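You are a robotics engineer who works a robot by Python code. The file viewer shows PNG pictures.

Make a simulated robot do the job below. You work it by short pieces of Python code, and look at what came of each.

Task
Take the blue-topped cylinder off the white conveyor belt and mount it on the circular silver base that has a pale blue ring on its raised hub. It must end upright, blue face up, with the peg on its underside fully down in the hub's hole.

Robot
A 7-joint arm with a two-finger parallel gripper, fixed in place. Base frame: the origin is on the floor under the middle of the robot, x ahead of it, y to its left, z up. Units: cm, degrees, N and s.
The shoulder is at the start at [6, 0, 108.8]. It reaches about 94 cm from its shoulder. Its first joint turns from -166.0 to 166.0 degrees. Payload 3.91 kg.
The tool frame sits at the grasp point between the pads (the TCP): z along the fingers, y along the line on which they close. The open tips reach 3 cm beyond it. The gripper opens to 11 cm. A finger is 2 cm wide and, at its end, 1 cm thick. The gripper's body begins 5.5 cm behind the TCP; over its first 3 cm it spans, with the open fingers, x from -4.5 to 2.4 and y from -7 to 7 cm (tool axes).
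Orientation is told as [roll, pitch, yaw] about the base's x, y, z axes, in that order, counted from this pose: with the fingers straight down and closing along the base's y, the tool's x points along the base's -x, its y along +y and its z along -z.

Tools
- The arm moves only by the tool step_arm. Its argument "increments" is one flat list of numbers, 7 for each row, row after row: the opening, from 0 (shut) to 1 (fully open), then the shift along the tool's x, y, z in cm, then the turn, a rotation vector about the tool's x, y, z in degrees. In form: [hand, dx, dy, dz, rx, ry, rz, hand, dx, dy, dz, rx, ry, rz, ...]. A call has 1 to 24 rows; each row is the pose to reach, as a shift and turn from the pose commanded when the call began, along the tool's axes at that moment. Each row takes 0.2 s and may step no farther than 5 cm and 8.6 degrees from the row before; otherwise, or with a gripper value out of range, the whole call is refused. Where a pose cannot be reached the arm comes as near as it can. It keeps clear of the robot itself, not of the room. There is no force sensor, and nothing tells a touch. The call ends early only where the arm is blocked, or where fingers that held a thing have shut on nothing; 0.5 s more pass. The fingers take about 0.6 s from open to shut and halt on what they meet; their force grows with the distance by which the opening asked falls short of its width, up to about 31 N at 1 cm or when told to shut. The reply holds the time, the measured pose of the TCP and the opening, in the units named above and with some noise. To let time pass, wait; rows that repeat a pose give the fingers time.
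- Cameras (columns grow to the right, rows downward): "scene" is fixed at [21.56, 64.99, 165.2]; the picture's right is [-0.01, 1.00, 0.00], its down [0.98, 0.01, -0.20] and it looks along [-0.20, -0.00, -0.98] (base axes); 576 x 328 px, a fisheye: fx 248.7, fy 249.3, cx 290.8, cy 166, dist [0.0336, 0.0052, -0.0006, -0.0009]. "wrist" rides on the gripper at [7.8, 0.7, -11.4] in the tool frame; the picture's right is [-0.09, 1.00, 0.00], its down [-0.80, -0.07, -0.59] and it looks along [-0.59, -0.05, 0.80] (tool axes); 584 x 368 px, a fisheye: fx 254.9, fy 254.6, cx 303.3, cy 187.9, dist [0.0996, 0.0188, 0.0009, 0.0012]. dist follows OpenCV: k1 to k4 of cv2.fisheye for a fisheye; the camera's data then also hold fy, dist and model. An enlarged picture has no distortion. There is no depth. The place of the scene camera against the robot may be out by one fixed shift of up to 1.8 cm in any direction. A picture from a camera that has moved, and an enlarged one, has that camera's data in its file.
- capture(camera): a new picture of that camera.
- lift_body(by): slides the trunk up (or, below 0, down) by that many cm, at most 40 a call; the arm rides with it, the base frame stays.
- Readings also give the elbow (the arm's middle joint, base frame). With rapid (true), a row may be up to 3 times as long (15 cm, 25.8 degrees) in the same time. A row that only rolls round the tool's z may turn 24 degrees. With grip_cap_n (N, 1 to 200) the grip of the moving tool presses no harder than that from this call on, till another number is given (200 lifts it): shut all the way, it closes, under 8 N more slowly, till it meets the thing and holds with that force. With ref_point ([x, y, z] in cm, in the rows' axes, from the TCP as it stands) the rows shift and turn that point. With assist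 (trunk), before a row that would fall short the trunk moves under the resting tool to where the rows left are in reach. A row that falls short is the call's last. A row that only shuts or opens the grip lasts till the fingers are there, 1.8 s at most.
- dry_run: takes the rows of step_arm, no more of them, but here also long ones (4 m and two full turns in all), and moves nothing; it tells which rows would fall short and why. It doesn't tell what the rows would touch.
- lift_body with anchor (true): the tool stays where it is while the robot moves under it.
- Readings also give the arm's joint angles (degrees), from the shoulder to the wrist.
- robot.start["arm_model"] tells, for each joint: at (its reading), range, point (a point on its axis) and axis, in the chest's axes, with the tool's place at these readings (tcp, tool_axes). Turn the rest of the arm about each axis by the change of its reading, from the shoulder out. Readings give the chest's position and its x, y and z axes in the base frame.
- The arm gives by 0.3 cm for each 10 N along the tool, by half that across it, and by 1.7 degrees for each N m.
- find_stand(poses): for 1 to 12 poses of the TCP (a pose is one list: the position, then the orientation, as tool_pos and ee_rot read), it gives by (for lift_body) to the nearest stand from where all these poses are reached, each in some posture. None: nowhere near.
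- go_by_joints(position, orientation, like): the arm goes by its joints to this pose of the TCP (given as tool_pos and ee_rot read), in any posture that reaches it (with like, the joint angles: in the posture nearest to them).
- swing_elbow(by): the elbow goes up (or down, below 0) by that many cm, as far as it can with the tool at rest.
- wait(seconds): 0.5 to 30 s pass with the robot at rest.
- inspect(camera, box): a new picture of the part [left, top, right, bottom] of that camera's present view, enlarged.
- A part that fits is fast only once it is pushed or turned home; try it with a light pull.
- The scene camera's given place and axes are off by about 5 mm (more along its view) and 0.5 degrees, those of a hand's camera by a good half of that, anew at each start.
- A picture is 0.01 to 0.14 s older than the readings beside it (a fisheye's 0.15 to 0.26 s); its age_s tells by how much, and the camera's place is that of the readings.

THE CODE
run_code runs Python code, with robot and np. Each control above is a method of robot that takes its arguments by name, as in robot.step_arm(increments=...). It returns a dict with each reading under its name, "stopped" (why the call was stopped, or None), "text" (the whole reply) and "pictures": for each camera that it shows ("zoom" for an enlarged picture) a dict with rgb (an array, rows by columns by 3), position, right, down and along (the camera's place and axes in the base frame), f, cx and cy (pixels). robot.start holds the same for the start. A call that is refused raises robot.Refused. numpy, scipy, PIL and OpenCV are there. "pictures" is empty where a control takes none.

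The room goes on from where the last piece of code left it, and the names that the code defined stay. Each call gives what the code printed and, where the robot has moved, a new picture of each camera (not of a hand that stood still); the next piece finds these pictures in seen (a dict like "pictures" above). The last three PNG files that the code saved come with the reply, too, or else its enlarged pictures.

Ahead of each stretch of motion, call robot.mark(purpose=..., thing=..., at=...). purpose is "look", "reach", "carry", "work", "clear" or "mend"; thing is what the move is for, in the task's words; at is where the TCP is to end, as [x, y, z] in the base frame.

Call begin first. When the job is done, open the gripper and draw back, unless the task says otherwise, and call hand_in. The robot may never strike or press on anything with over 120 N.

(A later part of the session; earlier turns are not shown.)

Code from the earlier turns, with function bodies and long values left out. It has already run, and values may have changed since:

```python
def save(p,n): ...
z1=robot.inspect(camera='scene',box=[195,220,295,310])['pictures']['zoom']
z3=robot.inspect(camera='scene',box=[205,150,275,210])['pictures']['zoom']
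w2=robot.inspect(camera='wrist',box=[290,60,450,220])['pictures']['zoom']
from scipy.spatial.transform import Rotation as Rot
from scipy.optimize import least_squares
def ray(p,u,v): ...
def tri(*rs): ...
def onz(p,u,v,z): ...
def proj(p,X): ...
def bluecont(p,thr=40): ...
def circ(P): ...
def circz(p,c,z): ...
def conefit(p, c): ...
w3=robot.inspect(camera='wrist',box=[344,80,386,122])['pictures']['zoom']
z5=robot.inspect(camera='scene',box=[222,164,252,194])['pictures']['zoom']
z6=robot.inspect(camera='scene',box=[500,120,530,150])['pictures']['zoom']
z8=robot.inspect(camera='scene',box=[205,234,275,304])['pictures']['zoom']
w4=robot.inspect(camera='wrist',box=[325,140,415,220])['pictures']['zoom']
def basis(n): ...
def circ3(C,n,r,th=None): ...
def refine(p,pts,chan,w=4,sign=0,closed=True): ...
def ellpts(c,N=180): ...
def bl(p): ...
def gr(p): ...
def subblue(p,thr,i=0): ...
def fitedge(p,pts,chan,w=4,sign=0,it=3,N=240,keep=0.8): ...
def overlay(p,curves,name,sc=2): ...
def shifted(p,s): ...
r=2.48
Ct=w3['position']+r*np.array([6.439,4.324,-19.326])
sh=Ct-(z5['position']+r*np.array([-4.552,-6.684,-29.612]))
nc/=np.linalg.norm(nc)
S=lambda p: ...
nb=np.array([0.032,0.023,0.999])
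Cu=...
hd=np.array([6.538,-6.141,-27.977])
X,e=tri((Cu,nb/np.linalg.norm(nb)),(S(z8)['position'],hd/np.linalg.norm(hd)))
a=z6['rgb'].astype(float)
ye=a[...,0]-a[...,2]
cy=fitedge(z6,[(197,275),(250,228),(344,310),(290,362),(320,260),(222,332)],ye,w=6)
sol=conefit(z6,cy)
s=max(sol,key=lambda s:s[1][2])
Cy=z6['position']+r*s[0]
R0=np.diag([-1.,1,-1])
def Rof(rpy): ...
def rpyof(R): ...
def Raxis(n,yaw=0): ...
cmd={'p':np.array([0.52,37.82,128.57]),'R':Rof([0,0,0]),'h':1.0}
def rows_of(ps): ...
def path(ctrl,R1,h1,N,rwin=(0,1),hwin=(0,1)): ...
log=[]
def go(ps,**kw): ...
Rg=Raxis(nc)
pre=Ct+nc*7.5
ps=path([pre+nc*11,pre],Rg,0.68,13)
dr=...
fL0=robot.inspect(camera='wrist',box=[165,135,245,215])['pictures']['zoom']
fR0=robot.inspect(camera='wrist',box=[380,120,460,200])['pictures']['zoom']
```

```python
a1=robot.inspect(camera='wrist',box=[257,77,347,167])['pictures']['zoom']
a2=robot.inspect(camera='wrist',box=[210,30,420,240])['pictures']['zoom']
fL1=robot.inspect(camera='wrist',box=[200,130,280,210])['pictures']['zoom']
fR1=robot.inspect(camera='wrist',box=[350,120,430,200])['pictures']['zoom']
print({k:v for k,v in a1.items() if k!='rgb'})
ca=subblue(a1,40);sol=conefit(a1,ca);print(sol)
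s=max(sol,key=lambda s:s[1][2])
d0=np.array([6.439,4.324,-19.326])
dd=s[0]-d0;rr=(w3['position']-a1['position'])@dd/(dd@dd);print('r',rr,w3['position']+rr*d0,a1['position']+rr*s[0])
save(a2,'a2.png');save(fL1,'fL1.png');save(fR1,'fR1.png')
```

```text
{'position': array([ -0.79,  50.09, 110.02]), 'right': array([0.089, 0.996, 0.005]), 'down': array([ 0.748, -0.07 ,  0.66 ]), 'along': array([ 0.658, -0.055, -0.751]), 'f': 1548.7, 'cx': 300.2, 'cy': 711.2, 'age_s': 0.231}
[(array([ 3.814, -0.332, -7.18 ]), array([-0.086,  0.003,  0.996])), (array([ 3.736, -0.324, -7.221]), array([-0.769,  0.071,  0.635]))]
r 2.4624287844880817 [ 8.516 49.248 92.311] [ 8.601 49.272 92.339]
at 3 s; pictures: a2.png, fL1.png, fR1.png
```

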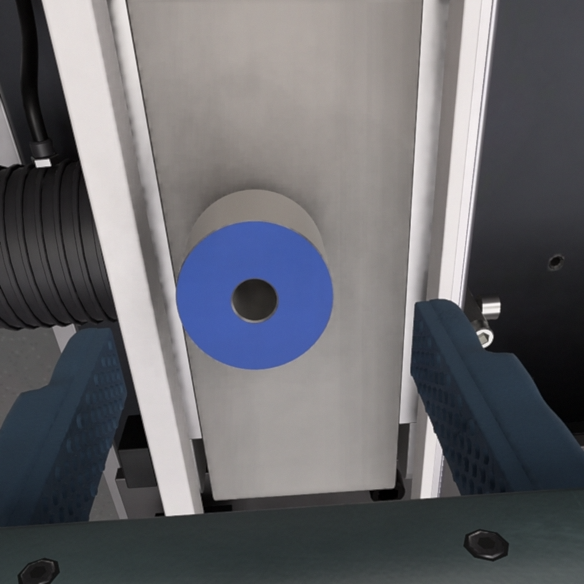

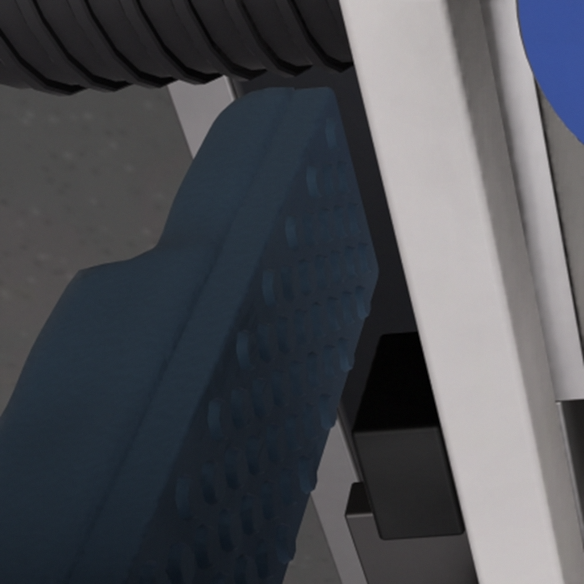

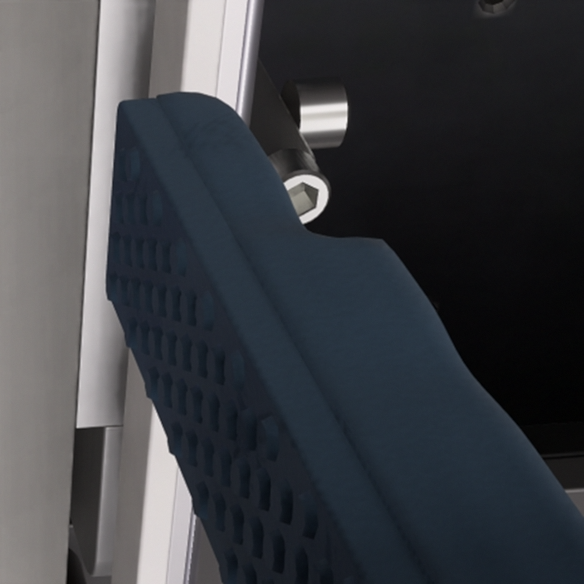

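```python
Rc=np.array([[-0.09,0.996,0],[-0.8009,-0.0724,-0.5946],[-0.5921,-0.0535,0.8041]]).T
U,_,Vt=np.linalg.svd(Rc);Rc=U@Vt;pc=np.array([7.8,0.7,-11.4])
def T(p): q=dict(p);q.update(position=pc,right=Rc[:,0],down=Rc[:,1],along=Rc[:,2]);return q
def toolpose(p):
    R=np.array([p['right'],p['down'],p['along']]).T@Rc.T;return p['position']-R@pc,R
for p in (w3,a1): x,R=toolpose(p);print(x,rpyof(R))
for p,pts in ((fL0,[(389,85),(445,255)]),(fR0,[(108,103),(84,280)]),(fL1,[(331,87),(378,272)]),(fR1,[(119,101),(106,292)])):
    print([onz(T(p),u,v,3.0) for u,v in pts])
print(conefit(T(a1),ca))
r=2.462
Ct=a1['position']+r*s[0];sh=Ct-(z5['position']+r*np.array([-4.552,-6.684,-29.612]));print(Ct,sh)
print('railbolt',tri(ray(w2,376,220),ray(a2,485,338)),tri(ray(S(z3),483,364),ray(a2,485,338)))
print('hole',tri(ray(w2,422,213),ray(a2,556,262)))
# left rail top inner edge: line in a2 and in z5
def plane(p,q1,q2):
    o,d1_=ray(p,*q1);_,d2_=ray(p,*q2);n=np.cross(d1_,d2_);return n/np.linalg.norm(n),o
def hit(pl,rr_):
    n,o=pl;a,d=rr_;return a+d*((o-a)@n)/(d@n)
pl=plane(S(z5),(218,0),(172,575))
print([hit(pl,ray(fL1,*q)) for q in ((450,0),(535,583))])
pl=plane(S(z5),(177,60),(133,575))
print([hit(pl,ray(fL1,*q)) for q in ((340,0),(476,583))])
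```

```text
[  0.46  37.89 128.5 ] [-0.046  0.002 -0.003]
[ 7.946 49.364 99.322] [-0.163 -4.85   0.043]
[array([ 1.248, -5.451,  3.   ]), array([-0.687, -5.448,  3.   ])]
[array([1.277, 5.861, 3.   ]), array([-0.704,  5.871,  3.   ])]
[array([ 1.259, -3.619,  3.   ]), array([-0.694, -3.615,  3.   ])]
[array([1.263, 4.045, 3.   ]), array([-0.752,  4.041,  3.   ])]
[(array([-3.193, -0.314,  7.478]), array([-0.002, -0.   ,  1.   ])), (array([-3.112, -0.306,  7.512]), array([-0.712, -0.07 ,  0.698]))]
[ 8.599 49.272 92.342] [-1.754  0.738  0.047]
railbolt (array([11.498, 57.18 , 91.02 ]), [np.float64(0.054252978300837085), np.float64(0.054252978300826656)]) (array([11.76 , 57.355, 90.657]), [np.float64(0.023947808608444567), np.float64(0.023947808608439553)])
hole (array([18.881, 68.501, 71.137]), [np.float64(0.028849128007408433), np.float64(0.028849128007378128)])
[array([ 9.356, 45.564, 90.01 ]), array([40.514, 39.651, 70.208])]
[array([17.597, 39.255, 73.295]), array([-55.213,  66.474, 162.711])]
at 3 s; pictures: none, as the robot has not moved
```

```python
def fitline(p,q1,q2,w=6,sign=0):
    q1=np.array(q1,float);q2=np.array(q2,float)
    pts=q1+np.linspace(0,1,60)[:,None]*(q2-q1)
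    q,st=refine(p,pts,gr(p),w,0)
    for k in range(3):
        c=np.polyfit(q[:,1],q[:,0],1);e=np.abs(np.polyval(c,q[:,1])-q[:,0]);q=q[e<=np.quantile(e,.85)]
    return (np.polyval(c,q1[1]),q1[1]),(np.polyval(c,q2[1]),q2[1]),q
la=fitline(a2,(93,20),(191,500));lw=fitline(w3,(103,20),(106,560),w=4);ls=fitline(z5,(216,20),(174,560))
lao=fitline(a2,(48,20),(116,310));lwo=fitline(w3,(35,20),(48,560),w=4);lso=fitline(z5,(176,70),(135,560))
def isect(p1,p2,xs):
    return [np.linalg.solve(np.array([p1[0],p2[0],[1,0,0]]),[p1[0]@p1[1],p2[0]@p2[1],x]) for x in xs]
for A,B,C in ((la,lw,ls),(lao,lwo,lso)):
    pa=plane(a2,*A[:2]);pw=plane(w3,*B[:2]);pz=plane(S(z5),*C[:2])
    print(isect(pa,pw,(5,8.6,15)));print(isect(pw,pz,(5,8.6,15)))
overlay(a2,[la[2],lao[2]],'o1.png',1);overlay(w3,[lw[2],lwo[2]],'o2.png',1);overlay(z5,[ls[2],lso[2]],'o3.png',1)
```

```text
[array([ 5.   , 45.456, 89.455]), array([ 8.6  , 45.459, 89.784]), array([15.   , 45.465, 90.369])]
[array([ 5.   , 45.462, 89.41 ]), array([ 8.6  , 45.472, 89.686]), array([15.   , 45.49 , 90.175])]
[array([ 5.   , 44.061, 89.293]), array([ 8.6  , 44.06 , 89.603]), array([15.   , 44.059, 90.153])]
[array([ 5.   , 44.065, 89.249]), array([ 8.6  , 44.07 , 89.507]), array([15.   , 44.079, 89.964])]
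at 3 s; pictures: o1.png, o2.png, o3.png
```

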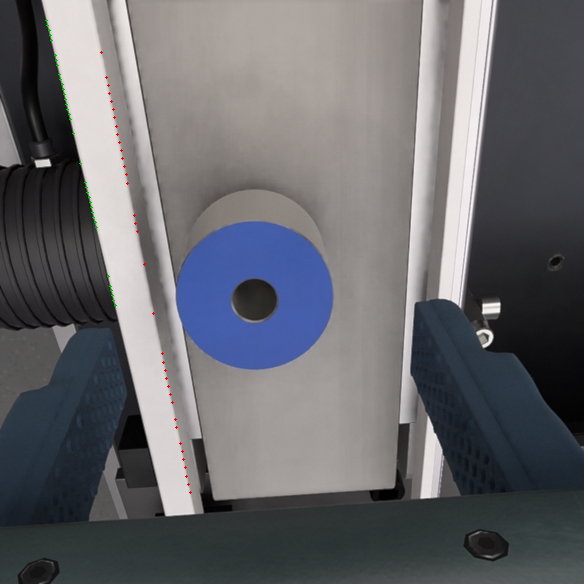

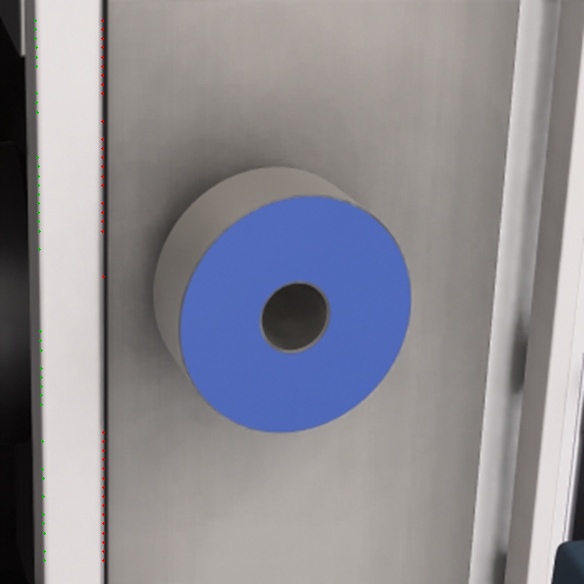

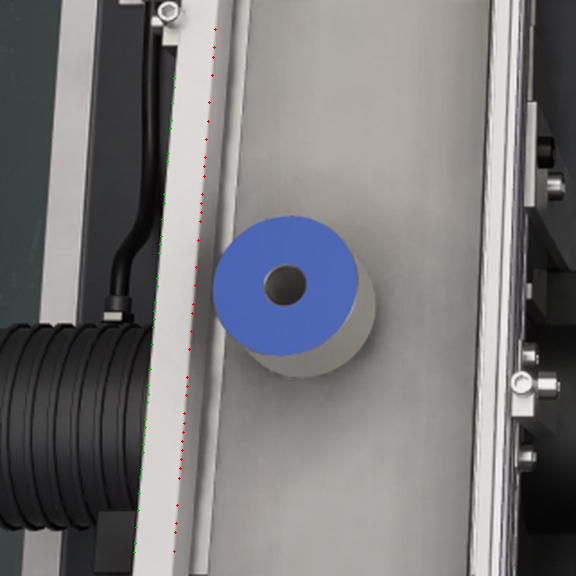

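```python
pg=cmd['p']+cmd['R']@np.array([-0.34,-0.28,6.2])
robot.mark(purpose='reach',thing='blue-topped cylinder',at=[float(x) for x in pg])
ps=path([pg+nc*3,pg],cmd['R'],0.62,6)
ps+=[(0.0,pg,cmd['R'])]
r2=go(ps)
```

```text
time_s: 5.5
tool_pos: [8.71, 49.11, 93.22]
ee_rot: [-0.4, -4.9, 0.0]
width: 4.92
joint angles: [-86.7, 33.6, 2.6, 107.2, -9.9, 40.0, 96.5]
elbow: [7.16, 24.06, 138.37]
joints allow a turn about the tool's z of: [100.0, -310.0]
trunk travel left (down, up): [-53.3, 7.7]
chest position: [-0.1, 0.05, 108.77]
chest axes: [[1.0, 0.0, 0.0], [0.0, 1.0, -0.0002], [0.0, 0.0002, 1.0]]
stopped None cmd [ 8.854 49.046 93.297] [-0.115 -4.992  0.   ]
at 6 s; pictures: scene, wrist
```

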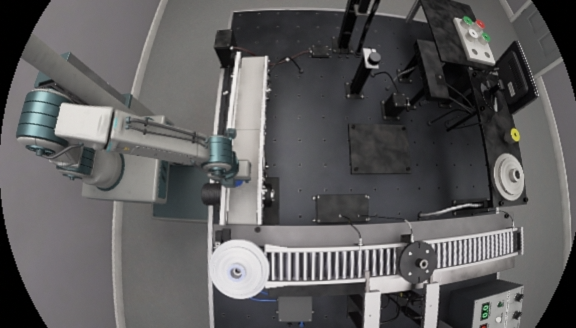

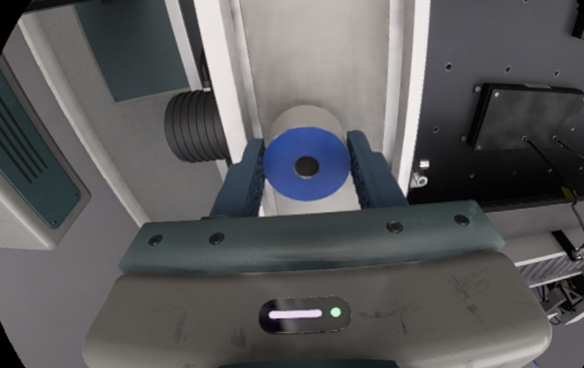

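```python
def held():
    b=robot.inspect(camera='wrist',box=[247,95,367,215])['pictures']['zoom']
    c=fitedge(b,bluecont(b,30)[0],bl(b),w=5,sign=-1)
    so=max(conefit(T(b),c),key=lambda s:s[1][2])
    return b,c,pc+r*so[0],so[1]
b1,cb,Ch,nh=held();print(Ch,nh)
overlay(b1,[cb,proj(T(b1),circ3(Ch+nh*3.5,nh,2.5)),proj(T(b1),circ3(Ch+nh*5,nh,1.5))],'o1.png')
for name,dirv,pts in (('up',[2.279,-2.162,-10.161],[(330,405),(200,445),(430,431)]),('low',[1.778,-1.695,-8.127],[(330,337),(120,415)])):
    f=lambda R:[np.min(np.linalg.norm(proj(w4,circ3(S(z8)['position']+R*np.array(dirv),nb,R,np.linspace(0,6.28,3000)))-q,axis=1)) for q in pts]
    Rs=np.arange(6,10,.01);R=Rs[np.argmin([sum(f(R)) for R in Rs])];print(name,R,f(R),S(z8)['position']+R*np.array(dirv))
    if name=='up':Cu=S(z8)['position']+R*np.array(dirv)
H,e=tri((Cu,nb/np.linalg.norm(nb)),(S(z8)['position'],hd/np.linalg.norm(hd)));print('hub',H,e,(H-S(z8)['position'])/hd)
```

```text
[0.219 0.221 0.804] [-0.003  0.002  1.   ]
up 6.719999999999985 [np.float64(2.4683566720010837), np.float64(0.30859079305783976), np.float64(0.3285776109105444)] [35.121 51.2   96.965]
low 8.619999999999944 [np.float64(1.0917207031834308), np.float64(0.5426211733155729)] [35.133 51.117 95.192]
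hub [35.202 51.26  99.354] [np.float64(0.006179748213085304), np.float64(0.00617974821309279)] [2.355 2.356 2.355]
at 6 s; pictures: o1.png
```

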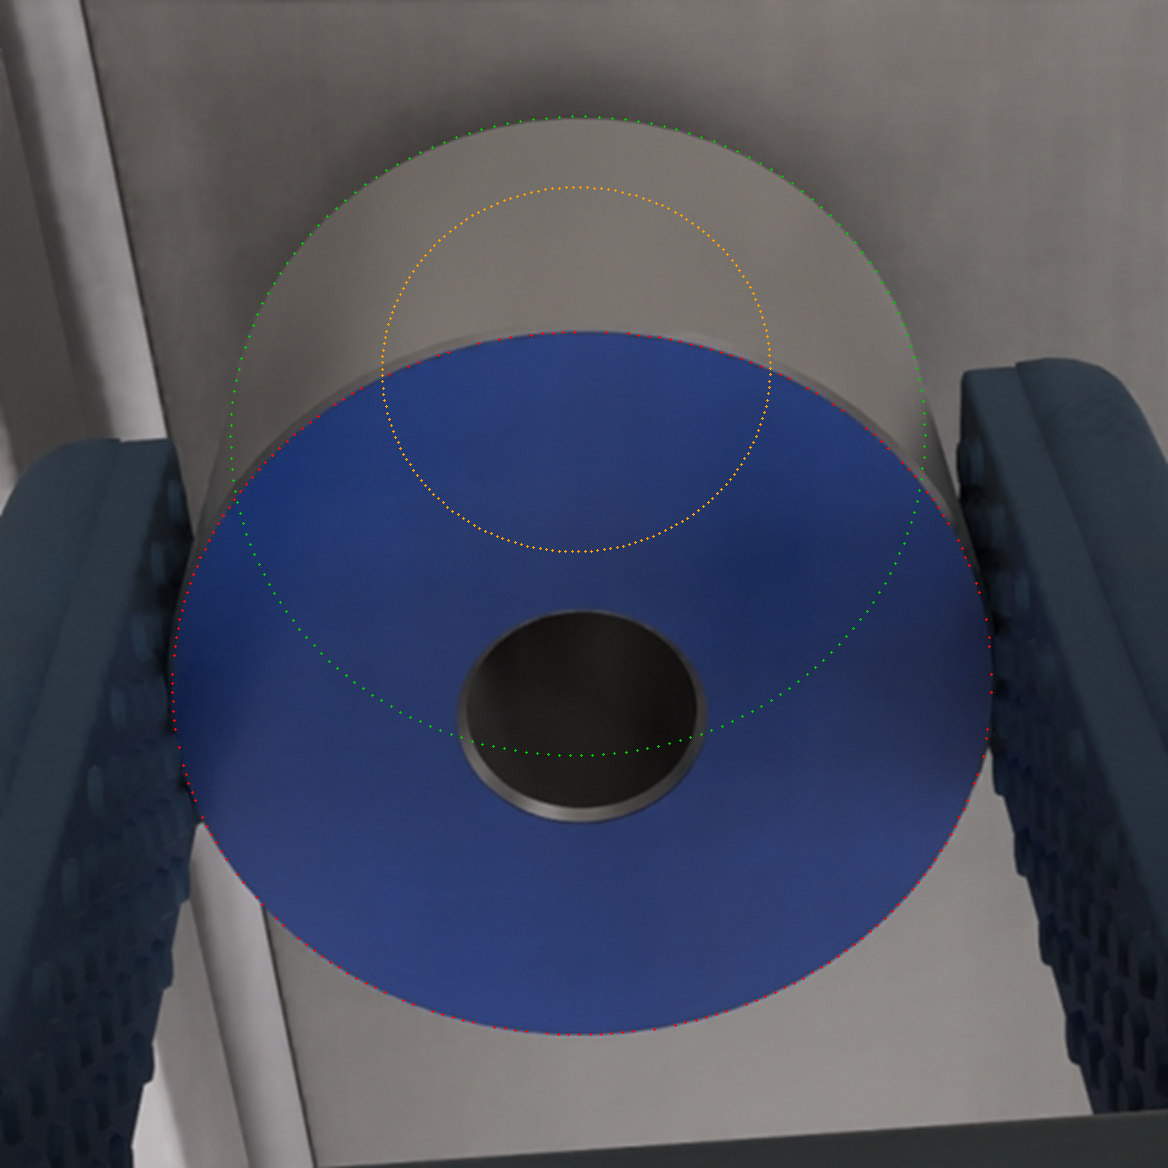

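```python
nb=np.array([0.037,0.026,0.999]);nb/=np.linalg.norm(nb)
Rh=Raxis(nb)
ph=H-Rh@np.array([Ch[0],Ch[1],12.0])
robot.mark(purpose='carry',thing='blue-topped cylinder',at=[float(x) for x in ph])
ps=path([pg+nc*17,ph+np.array([-9,-0.7,5.]),ph],Rh,0.0,16,rwin=(0.12,1))
print(np.array([p for _,p,_ in ps]))
r3=go(ps)
```

```text
[[  8.82   49.047  93.736]
 [  8.775  49.055  94.979]
 [  8.861  49.078  96.909]
 [  9.278  49.133  99.379]
 [ 10.242  49.233 102.179]
 [ 11.9    49.388 105.035]
 [ 14.259  49.595 107.659]
 [ 17.178  49.844 109.838]
 [ 20.439  50.115 111.459]
 [ 23.81   50.391 112.497]
 [ 27.072  50.655 112.978]
 [ 30.027  50.891 112.973]
 [ 32.497  51.087 112.6  ]
 [ 34.341  51.232 112.044]
 [ 35.477  51.321 111.545]
 [ 35.865  51.351 111.339]]
time_s: 9.2
tool_pos: [35.99, 51.47, 111.33]
ee_rot: [-1.5, 1.9, 0.2]
width: 4.92
joint angles: [-58.5, 36.4, 1.8, 68.6, -0.3, 77.3, 59.8]
elbow: [19.36, 21.93, 136.94]
joints allow a turn about the tool's z of: [130.0, -260.0]
trunk travel left (down, up): [-53.3, 7.7]
chest position: [-0.1, 0.06, 108.77]
chest axes: [[1.0, 0.0, 0.0], [0.0, 1.0, -0.0003], [0.0, 0.0003, 1.0]]
stopped None cmd [ 35.865  51.351 111.339] [-1.49   2.121  0.   ]
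at 9 s; pictures: scene, wrist
```

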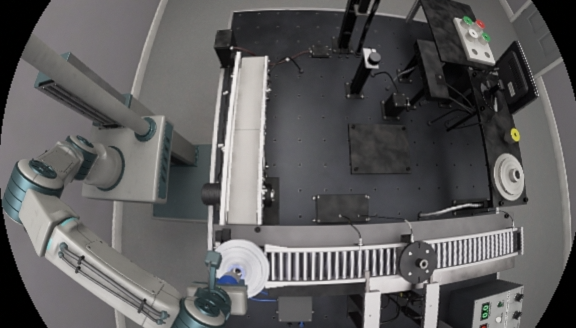

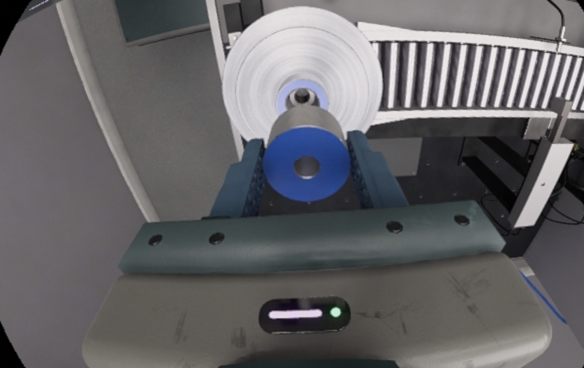

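```python
b2,cb,Ch,nh=held();print(Ch,nh)
h1=robot.inspect(camera='wrist',box=[215,0,390,175])['pictures']['zoom']
h2=robot.inspect(camera='wrist',box=[268,65,338,135])['pictures']['zoom']
s2=robot.inspect(camera='scene',box=[205,255,255,305])['pictures']['zoom']
# base model from scene: (depth below ring, radius)
sc0=S(z8)['position']
def lev(dirv):
    dirv=np.array(dirv);X,e=tri((H,np.array([0.032,0.023,0.9992])),(sc0,dirv/np.linalg.norm(dirv)));return (H-X)@nb,np.linalg.norm(X-sc0)/np.linalg.norm(dirv)
M=[lev(hd),lev([9.192,-8.635,-39.334]),lev([2.279,-2.162,-10.161]),lev([1.778,-1.695,-8.127])];print(np.array(M))
for p,n in ((h1,'o1.png'),(h2,'o2.png')): overlay(p,[proj(p,circ3(H-nb*d,nb,R)) for d,R in M],n)
save(s2,'o3.png')
```

```text
[0.218 0.221 0.799] [-0.005  0.002  1.   ]
[[-0.     2.355]
 [-0.003  1.675]
 [ 2.389  6.72 ]
 [ 3.906  8.588]]
at 9 s; pictures: o1.png, o2.png, o3.png
```

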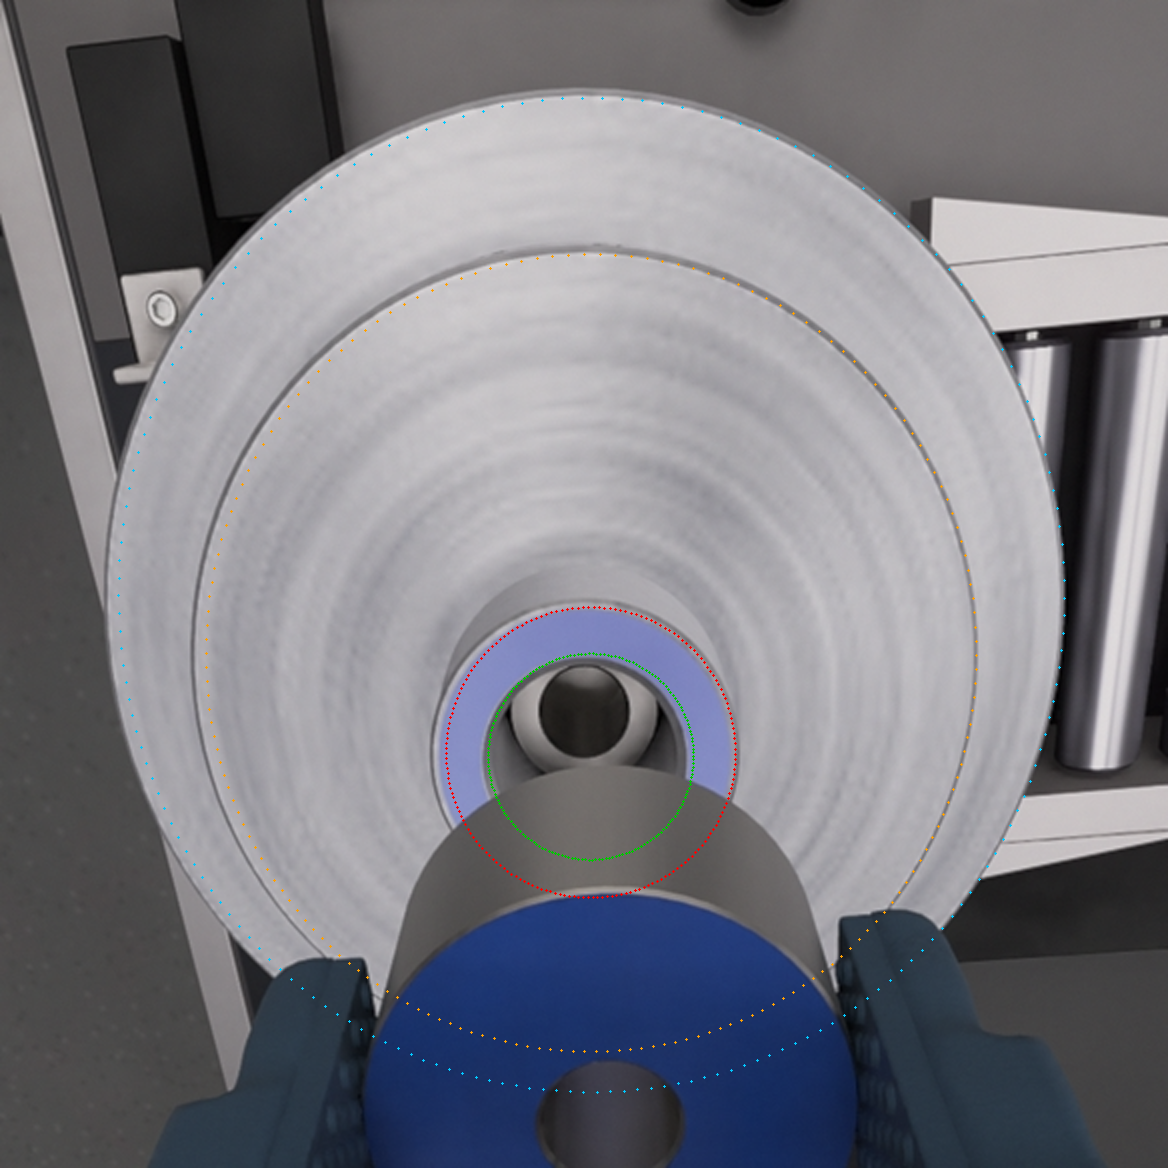

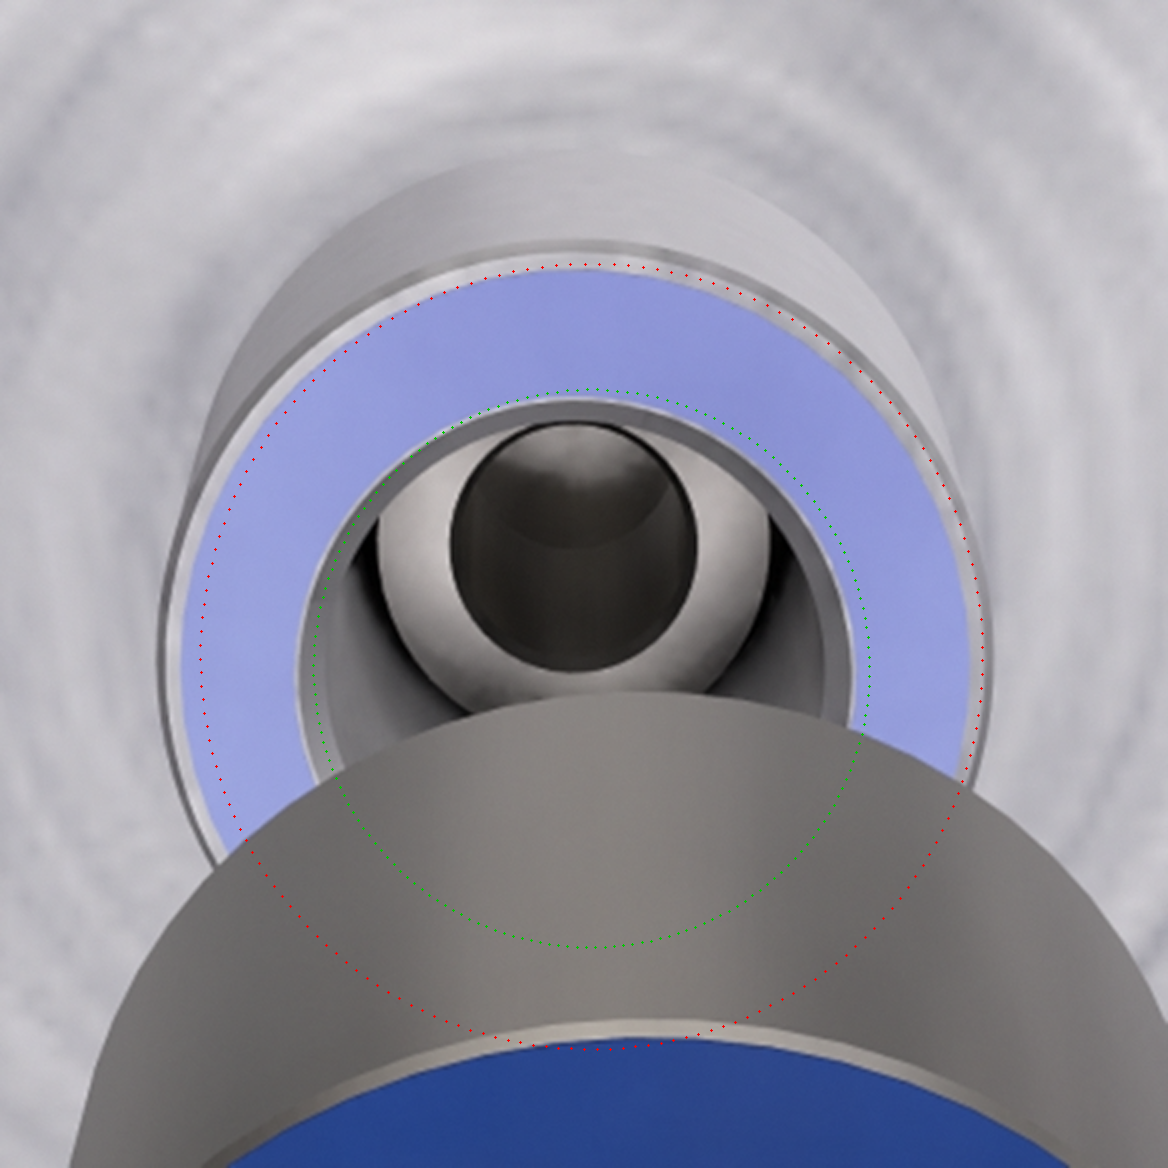

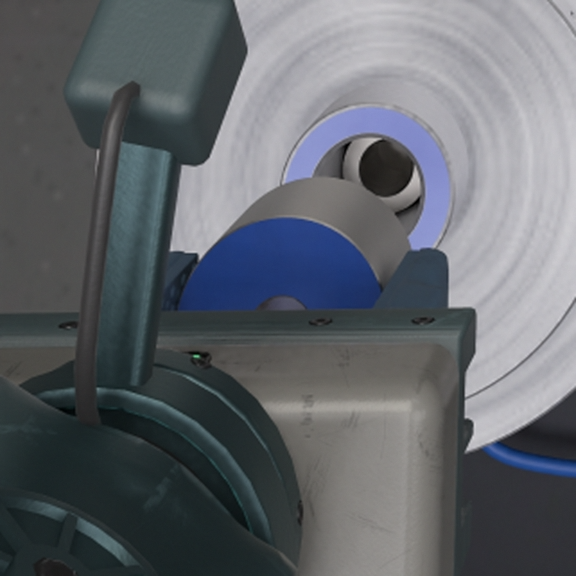

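```python
def edgepts(p,C,n,R,chan,w,sign,half,N=120):
    # tool-frame circle; near side (toward the camera, +x) +-half degrees
    th=np.radians(np.linspace(-half,half,N));q,st=refine(T(p),proj(T(p),circ3(C,n,R,th)),chan,w,sign);return q
def resid(p,q,C,n,R):
    P=T(p);d=np.c_[(q[:,0]-P['cx'])/P['f'],(q[:,1]-P['cy'])/P['f'],np.ones(len(q))]@Rc.T
    X=pc+d*(((C-pc)@n)/(d@n))[:,None];return np.linalg.norm(X-C,axis=1)-R
x,Rt=toolpose(h1);print(x,rpyof(Rt))
Ht=Rt.T@(H-x)+np.array([0,-0.1,0]);nt=-Rt.T@nb;print(Ht,nt)
E=[(h2,edgepts(h2,Ht,nt,2.355,bl(h2),6,-1,100)),(h2,edgepts(h2,Ht,nt,1.675,bl(h2),6,1,100)),
   (h1,edgepts(h1,Ht+nt*2.39,nt,6.72,gr(h1),5,-1,120)),(h1,edgepts(h1,Ht+nt*3.9,nt,8.56,gr(h1),2.5,-1,120))]
def fr(v):
    C=v[:3];n=np.array([v[3],v[4],1]);n/=np.linalg.norm(n)
    return np.r_[2*resid(*E[0],C,n,2.355),2*resid(*E[1],C,n,v[5]),resid(*E[2],C+n*v[6],n,v[7]),resid(*E[3],C+n*v[8],n,v[9])]
so=least_squares(fr,np.r_[Ht,0,0,1.675,2.39,6.72,3.9,8.59],loss='soft_l1',f_scale=0.01);v=so.x;print(v,np.std(so.fun))
n_=np.array([v[3],v[4],1.])
overlay(h1,[E[2][1],E[3][1]],'o1.png')
print('ring only, fixed normal')
for nn in ([0,0,1.],[0.01,0,1.],[-0.01,0,1.]):
    nn=np.array(nn);print(nn,least_squares(lambda u:np.r_[resid(*E[0],u[:3],nn,2.355),resid(*E[1],u[:3],nn,u[3])],np.r_[Ht,1.675],loss='soft_l1',f_scale=.01).x)
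# held cylinder's lower edge
qb=edgepts(h2,Ch+nh*3.5,nh,2.5,gr(h2),8,1,50)
print(least_squares(lambda u:resid(h2,qb,np.array([u[0],u[1],Ch[2]+3.5]),nh,2.5),Ch[:2],loss='soft_l1',f_scale=.005).x)
# yellow twin for peg size
s_=max(conefit(z6,cy),key=lambda s:s[1][2]);Cy=z6['position']+r*s_[0]
z6b=dict(z6);z6b['rgb']=np.clip(255*(z6['rgb']/255.)**.5,0,255).astype(np.uint8)
overlay(z6b,[proj(z6,circ3(Cy-s_[1]*L,s_[1],R))[::2] for L,R in ((0,2.5),(3.5,2.5),(5.0,1.45))],'o3.png')
```

```text
[ 35.866  51.568 111.32 ] [-1.605  1.839  0.283]
[ 0.281 -0.069 11.985] [0.005 0.002 1.   ]
[ 0.314 -0.064 11.736  0.004 -0.002  1.676  2.417  6.731  3.991  8.583] 0.01086598726700969
ring only, fixed normal
[0. 0. 1.] [ 0.313 -0.064 11.732  1.677]
[0.01 0.   1.  ] [ 0.316 -0.064 11.736  1.676]
[-0.01  0.    1.  ] [ 0.31  -0.064 11.727  1.677]
[0.198 0.224]
at 9 s; pictures: o1.png, o3.png
```

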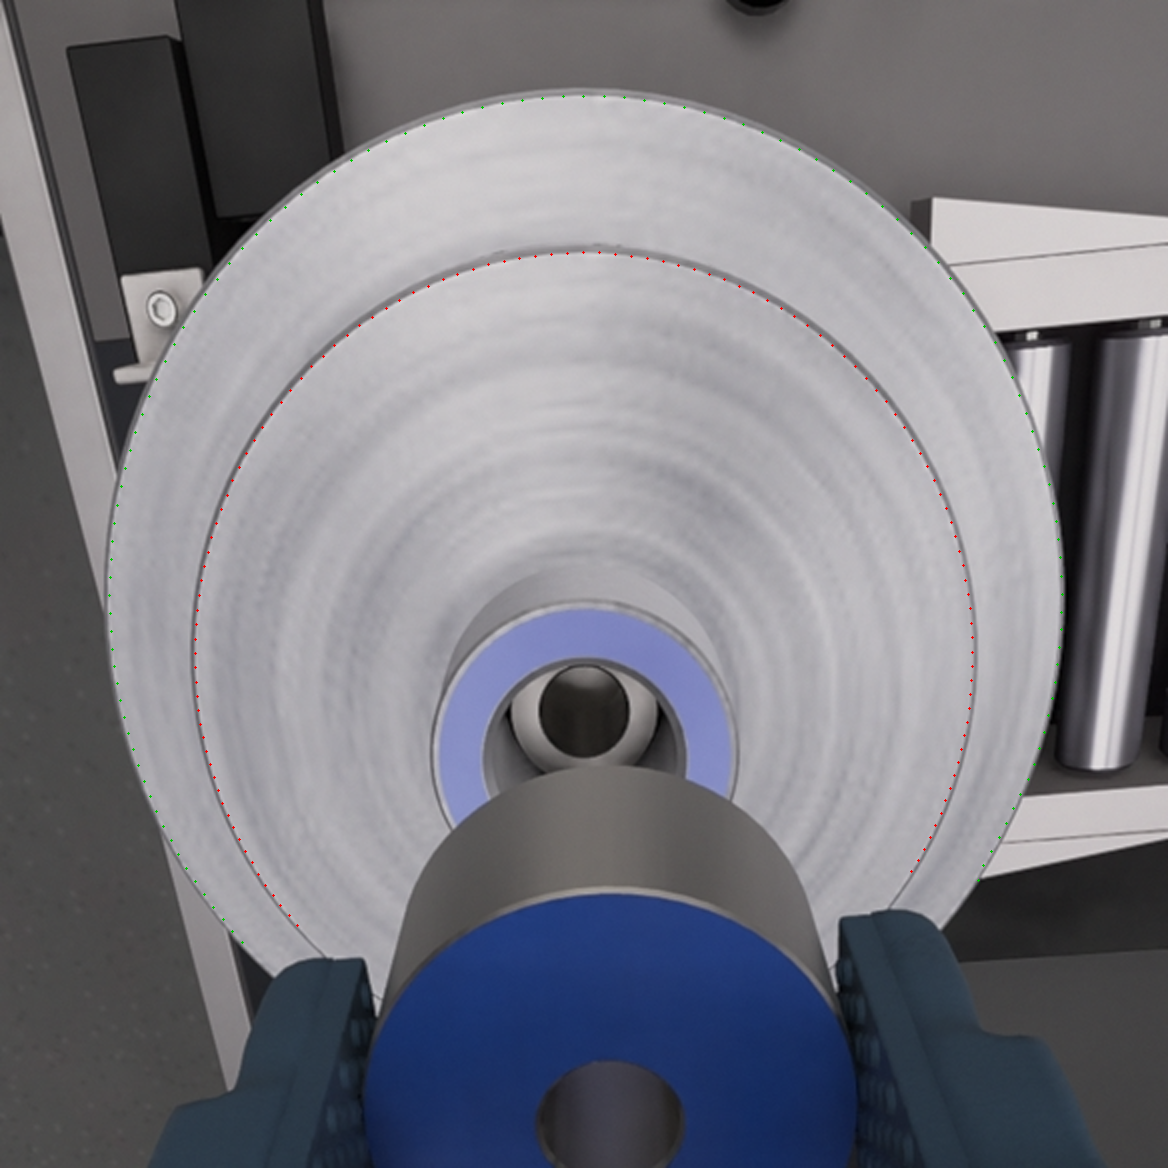

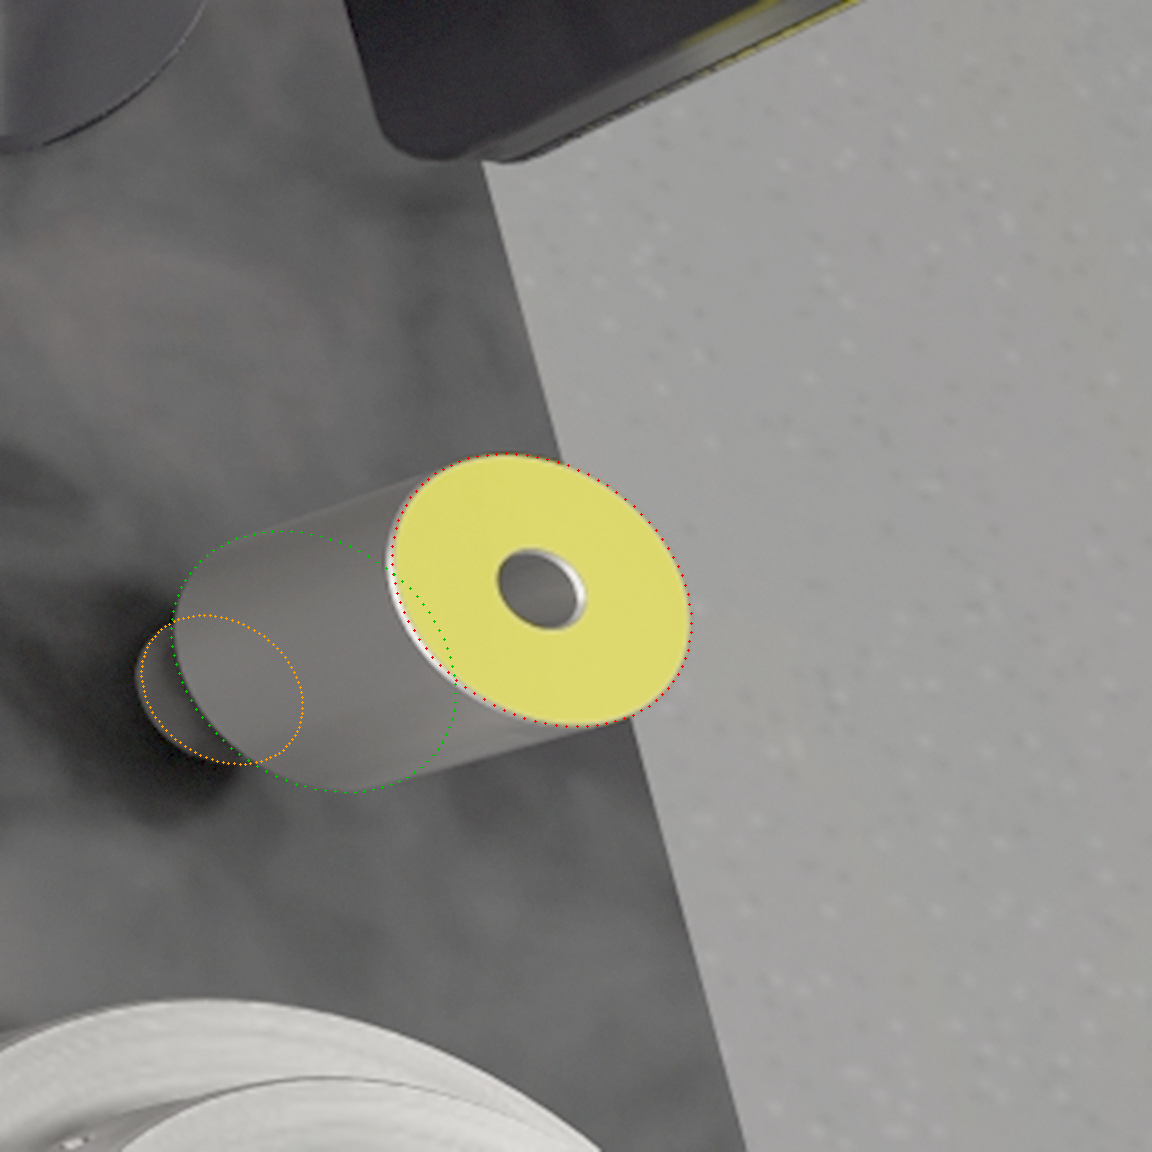

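```python
Ht1=v[:3].copy();nt1=n_/np.linalg.norm(n_);vm=v.copy();E1=E
def aim(Ht,nt,gap,k=1.0):
    # gap: cylinder shoulder above ring
    dR=Rot.from_rotvec(k*np.cross(nh,nt)).as_matrix()
    t=Ht-nt*(gap-1.6)-dR@(Ch+nh*5.1)
    return cmd['p']+cmd['R']@t,cmd['R']@dR,t
p1,R1,t=aim(Ht1,nt1,2.4,0.8);print(t)
robot.mark(purpose='carry',thing='blue-topped cylinder',at=[float(x) for x in p1])
r4=go(path([p1+nb*2,p1],R1,0.0,6))
b3,cb,Ch,nh=held();print(Ch,nh)
h3=robot.inspect(camera='wrist',box=[195,0,410,215])['pictures']['zoom']
h4=robot.inspect(camera='wrist',box=[262,70,347,155])['pictures']['zoom']
s3=robot.inspect(camera='scene',box=[218,255,253,290])['pictures']['zoom']
```

```text
[ 0.074 -0.275  5.038]
time_s: 10.9
tool_pos: [35.73, 50.88, 106.24]
ee_rot: [-1.5, 2.3, -0.3]
width: 4.92
joint angles: [-58.2, 37.3, 1.9, 75.4, 0.1, 69.9, 59.9]
elbow: [19.76, 22.4, 136.94]
joints allow a turn about the tool's z of: [140.0, -260.0]
trunk travel left (down, up): [-53.3, 7.7]
chest position: [-0.09, 0.07, 108.77]
chest axes: [[1.0, 0.0, -0.0001], [0.0, 1.0, -0.0003], [0.0001, 0.0003, 1.0]]
stopped None cmd [ 35.605  50.945 106.316] [-1.686  2.55  -0.012]
[0.216 0.22  0.803] [-0.006  0.002  1.   ]
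at 11 s; pictures: scene, wrist, 036_zoom.png, 037_zoom.png, 038_zoom.png
```

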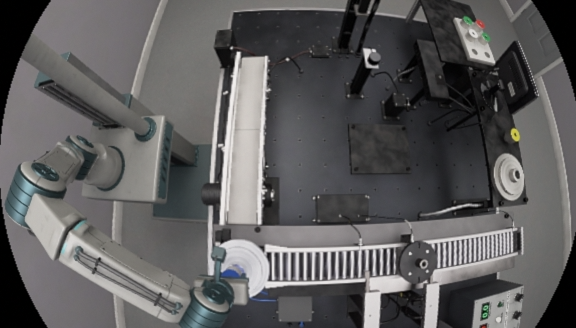

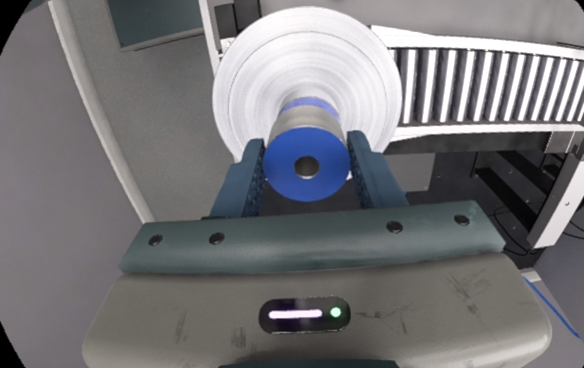

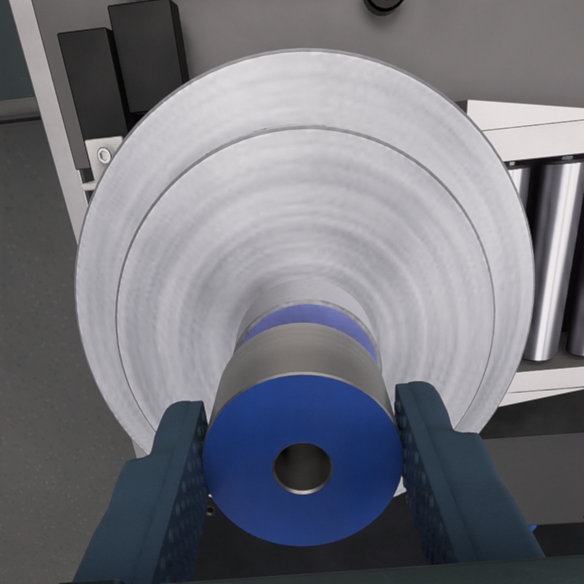

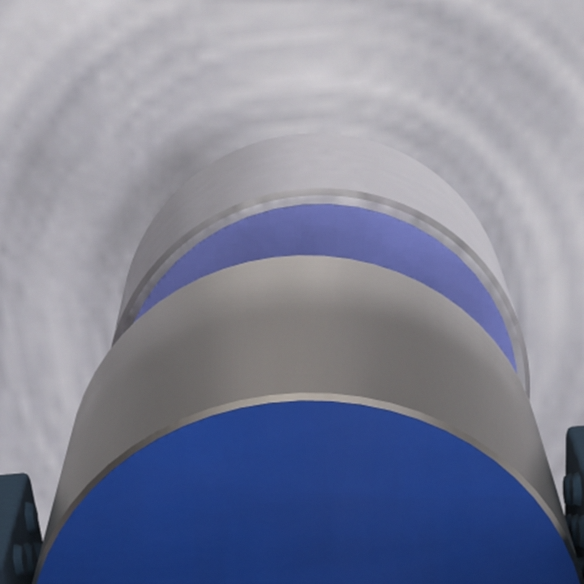

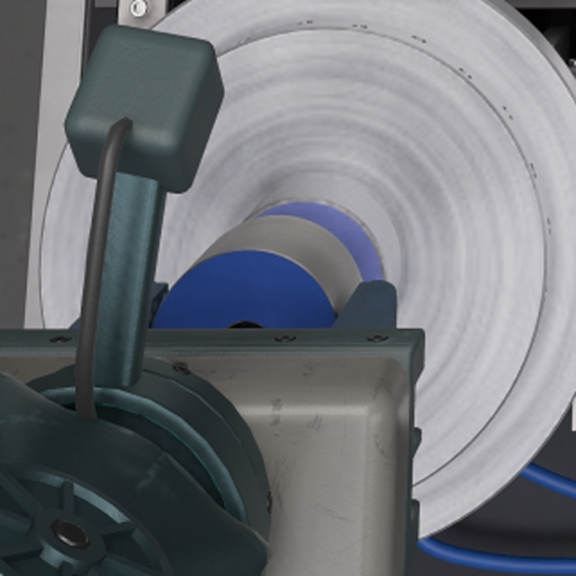

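```python
def hubfit(pw,pz,C0,ring=True,half=60):
    u=np.r_[C0,0,0]
    for w in (7,2.5,2):
        C=u[:3];n=np.array([u[3],u[4],1]);n/=np.linalg.norm(n)
        E=[(pw,edgepts(pw,C+n*vm[6],n,vm[7],gr(pw),w,-1,110))]
        if w<5:E.append((pw,edgepts(pw,C+n*vm[8],n,vm[9]-.02,gr(pw),1.5,-1,110)))
        Er=(pz,edgepts(pz,C,n,2.355,bl(pz),w*2,-1,half)) if ring else None
        def f(u):
            C=u[:3];n=np.array([u[3],u[4],1]);n/=np.linalg.norm(n)
            o=[resid(*E[0],C+n*vm[6],n,vm[7])]
            if len(E)>1:o.append(.5*resid(*E[1],C+n*vm[8],n,vm[9]))
            if ring:o.append(2*resid(*Er,C,n,2.355))
            return np.concatenate(o)
        so=least_squares(f,u,loss='soft_l1',f_scale=.01);u=so.x
    print('hub',u,np.std(so.fun));n=np.array([u[3],u[4],1]);return u[:3],n/np.linalg.norm(n)
Ht2,nt2=hubfit(h3,h4,np.array([0.2,0.35,6.7]))
print('peg',Ch+nh*5.1)
# scene cross-check: predict the held top face in the scene from the wrist's relative pose
for sp,Ht_,wp,name in ((s2,Ht1,h1,'o1.png'),(s3,Ht2,h3,'o2.png')):
    Rt=toolpose(wp)[1];Rs=Rot.from_rotvec([0.003,-0.004,0]).as_matrix()@Rt
    Cw=H+Rs@(Ch-Ht_);nw=-Rs@nh
    th=np.radians(np.linspace(100,260,80))
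    q,_=refine(sp,proj(S(sp),circ3(Cw,nw,r,th)),bl(sp),6,-1)
    P=np.array([hit((nw,Cw),ray(S(sp),*x)) for x in q])
    o=least_squares(lambda u:np.linalg.norm(P-(Cw+np.r_[u,0]),axis=1)-r,[0,0],loss='soft_l1',f_scale=.01)
    th2=np.radians(np.linspace(100,200,80))
    q2,_=refine(sp,proj(S(sp),circ3(H,nb,2.355,th2)),bl(sp),4,-1)
    P2=np.array([hit((nb,H),ray(S(sp),*x)) for x in q2])
    o2=least_squares(lambda u:np.linalg.norm(P2-(H+np.r_[u,0]),axis=1)-2.355,[0,0],loss='soft_l1',f_scale=.01)
    print('scene minus wrist (cyl xy)',o.x,'ring',o2.x)
    overlay(sp,[q,q2,proj(S(sp),circ3(Cw-nw*3.5,nw,2.5,th))],name)
```

```text
hub [ 0.092  0.402  6.724 -0.002 -0.007] 0.008934699655152261
peg [0.188 0.232 5.902]
scene minus wrist (cyl xy) [ 0.03  -0.017] ring [0.008 0.022]
scene minus wrist (cyl xy) [0.04  0.017] ring [0.01  0.021]
at 11 s; pictures: o1.png, o2.png
```

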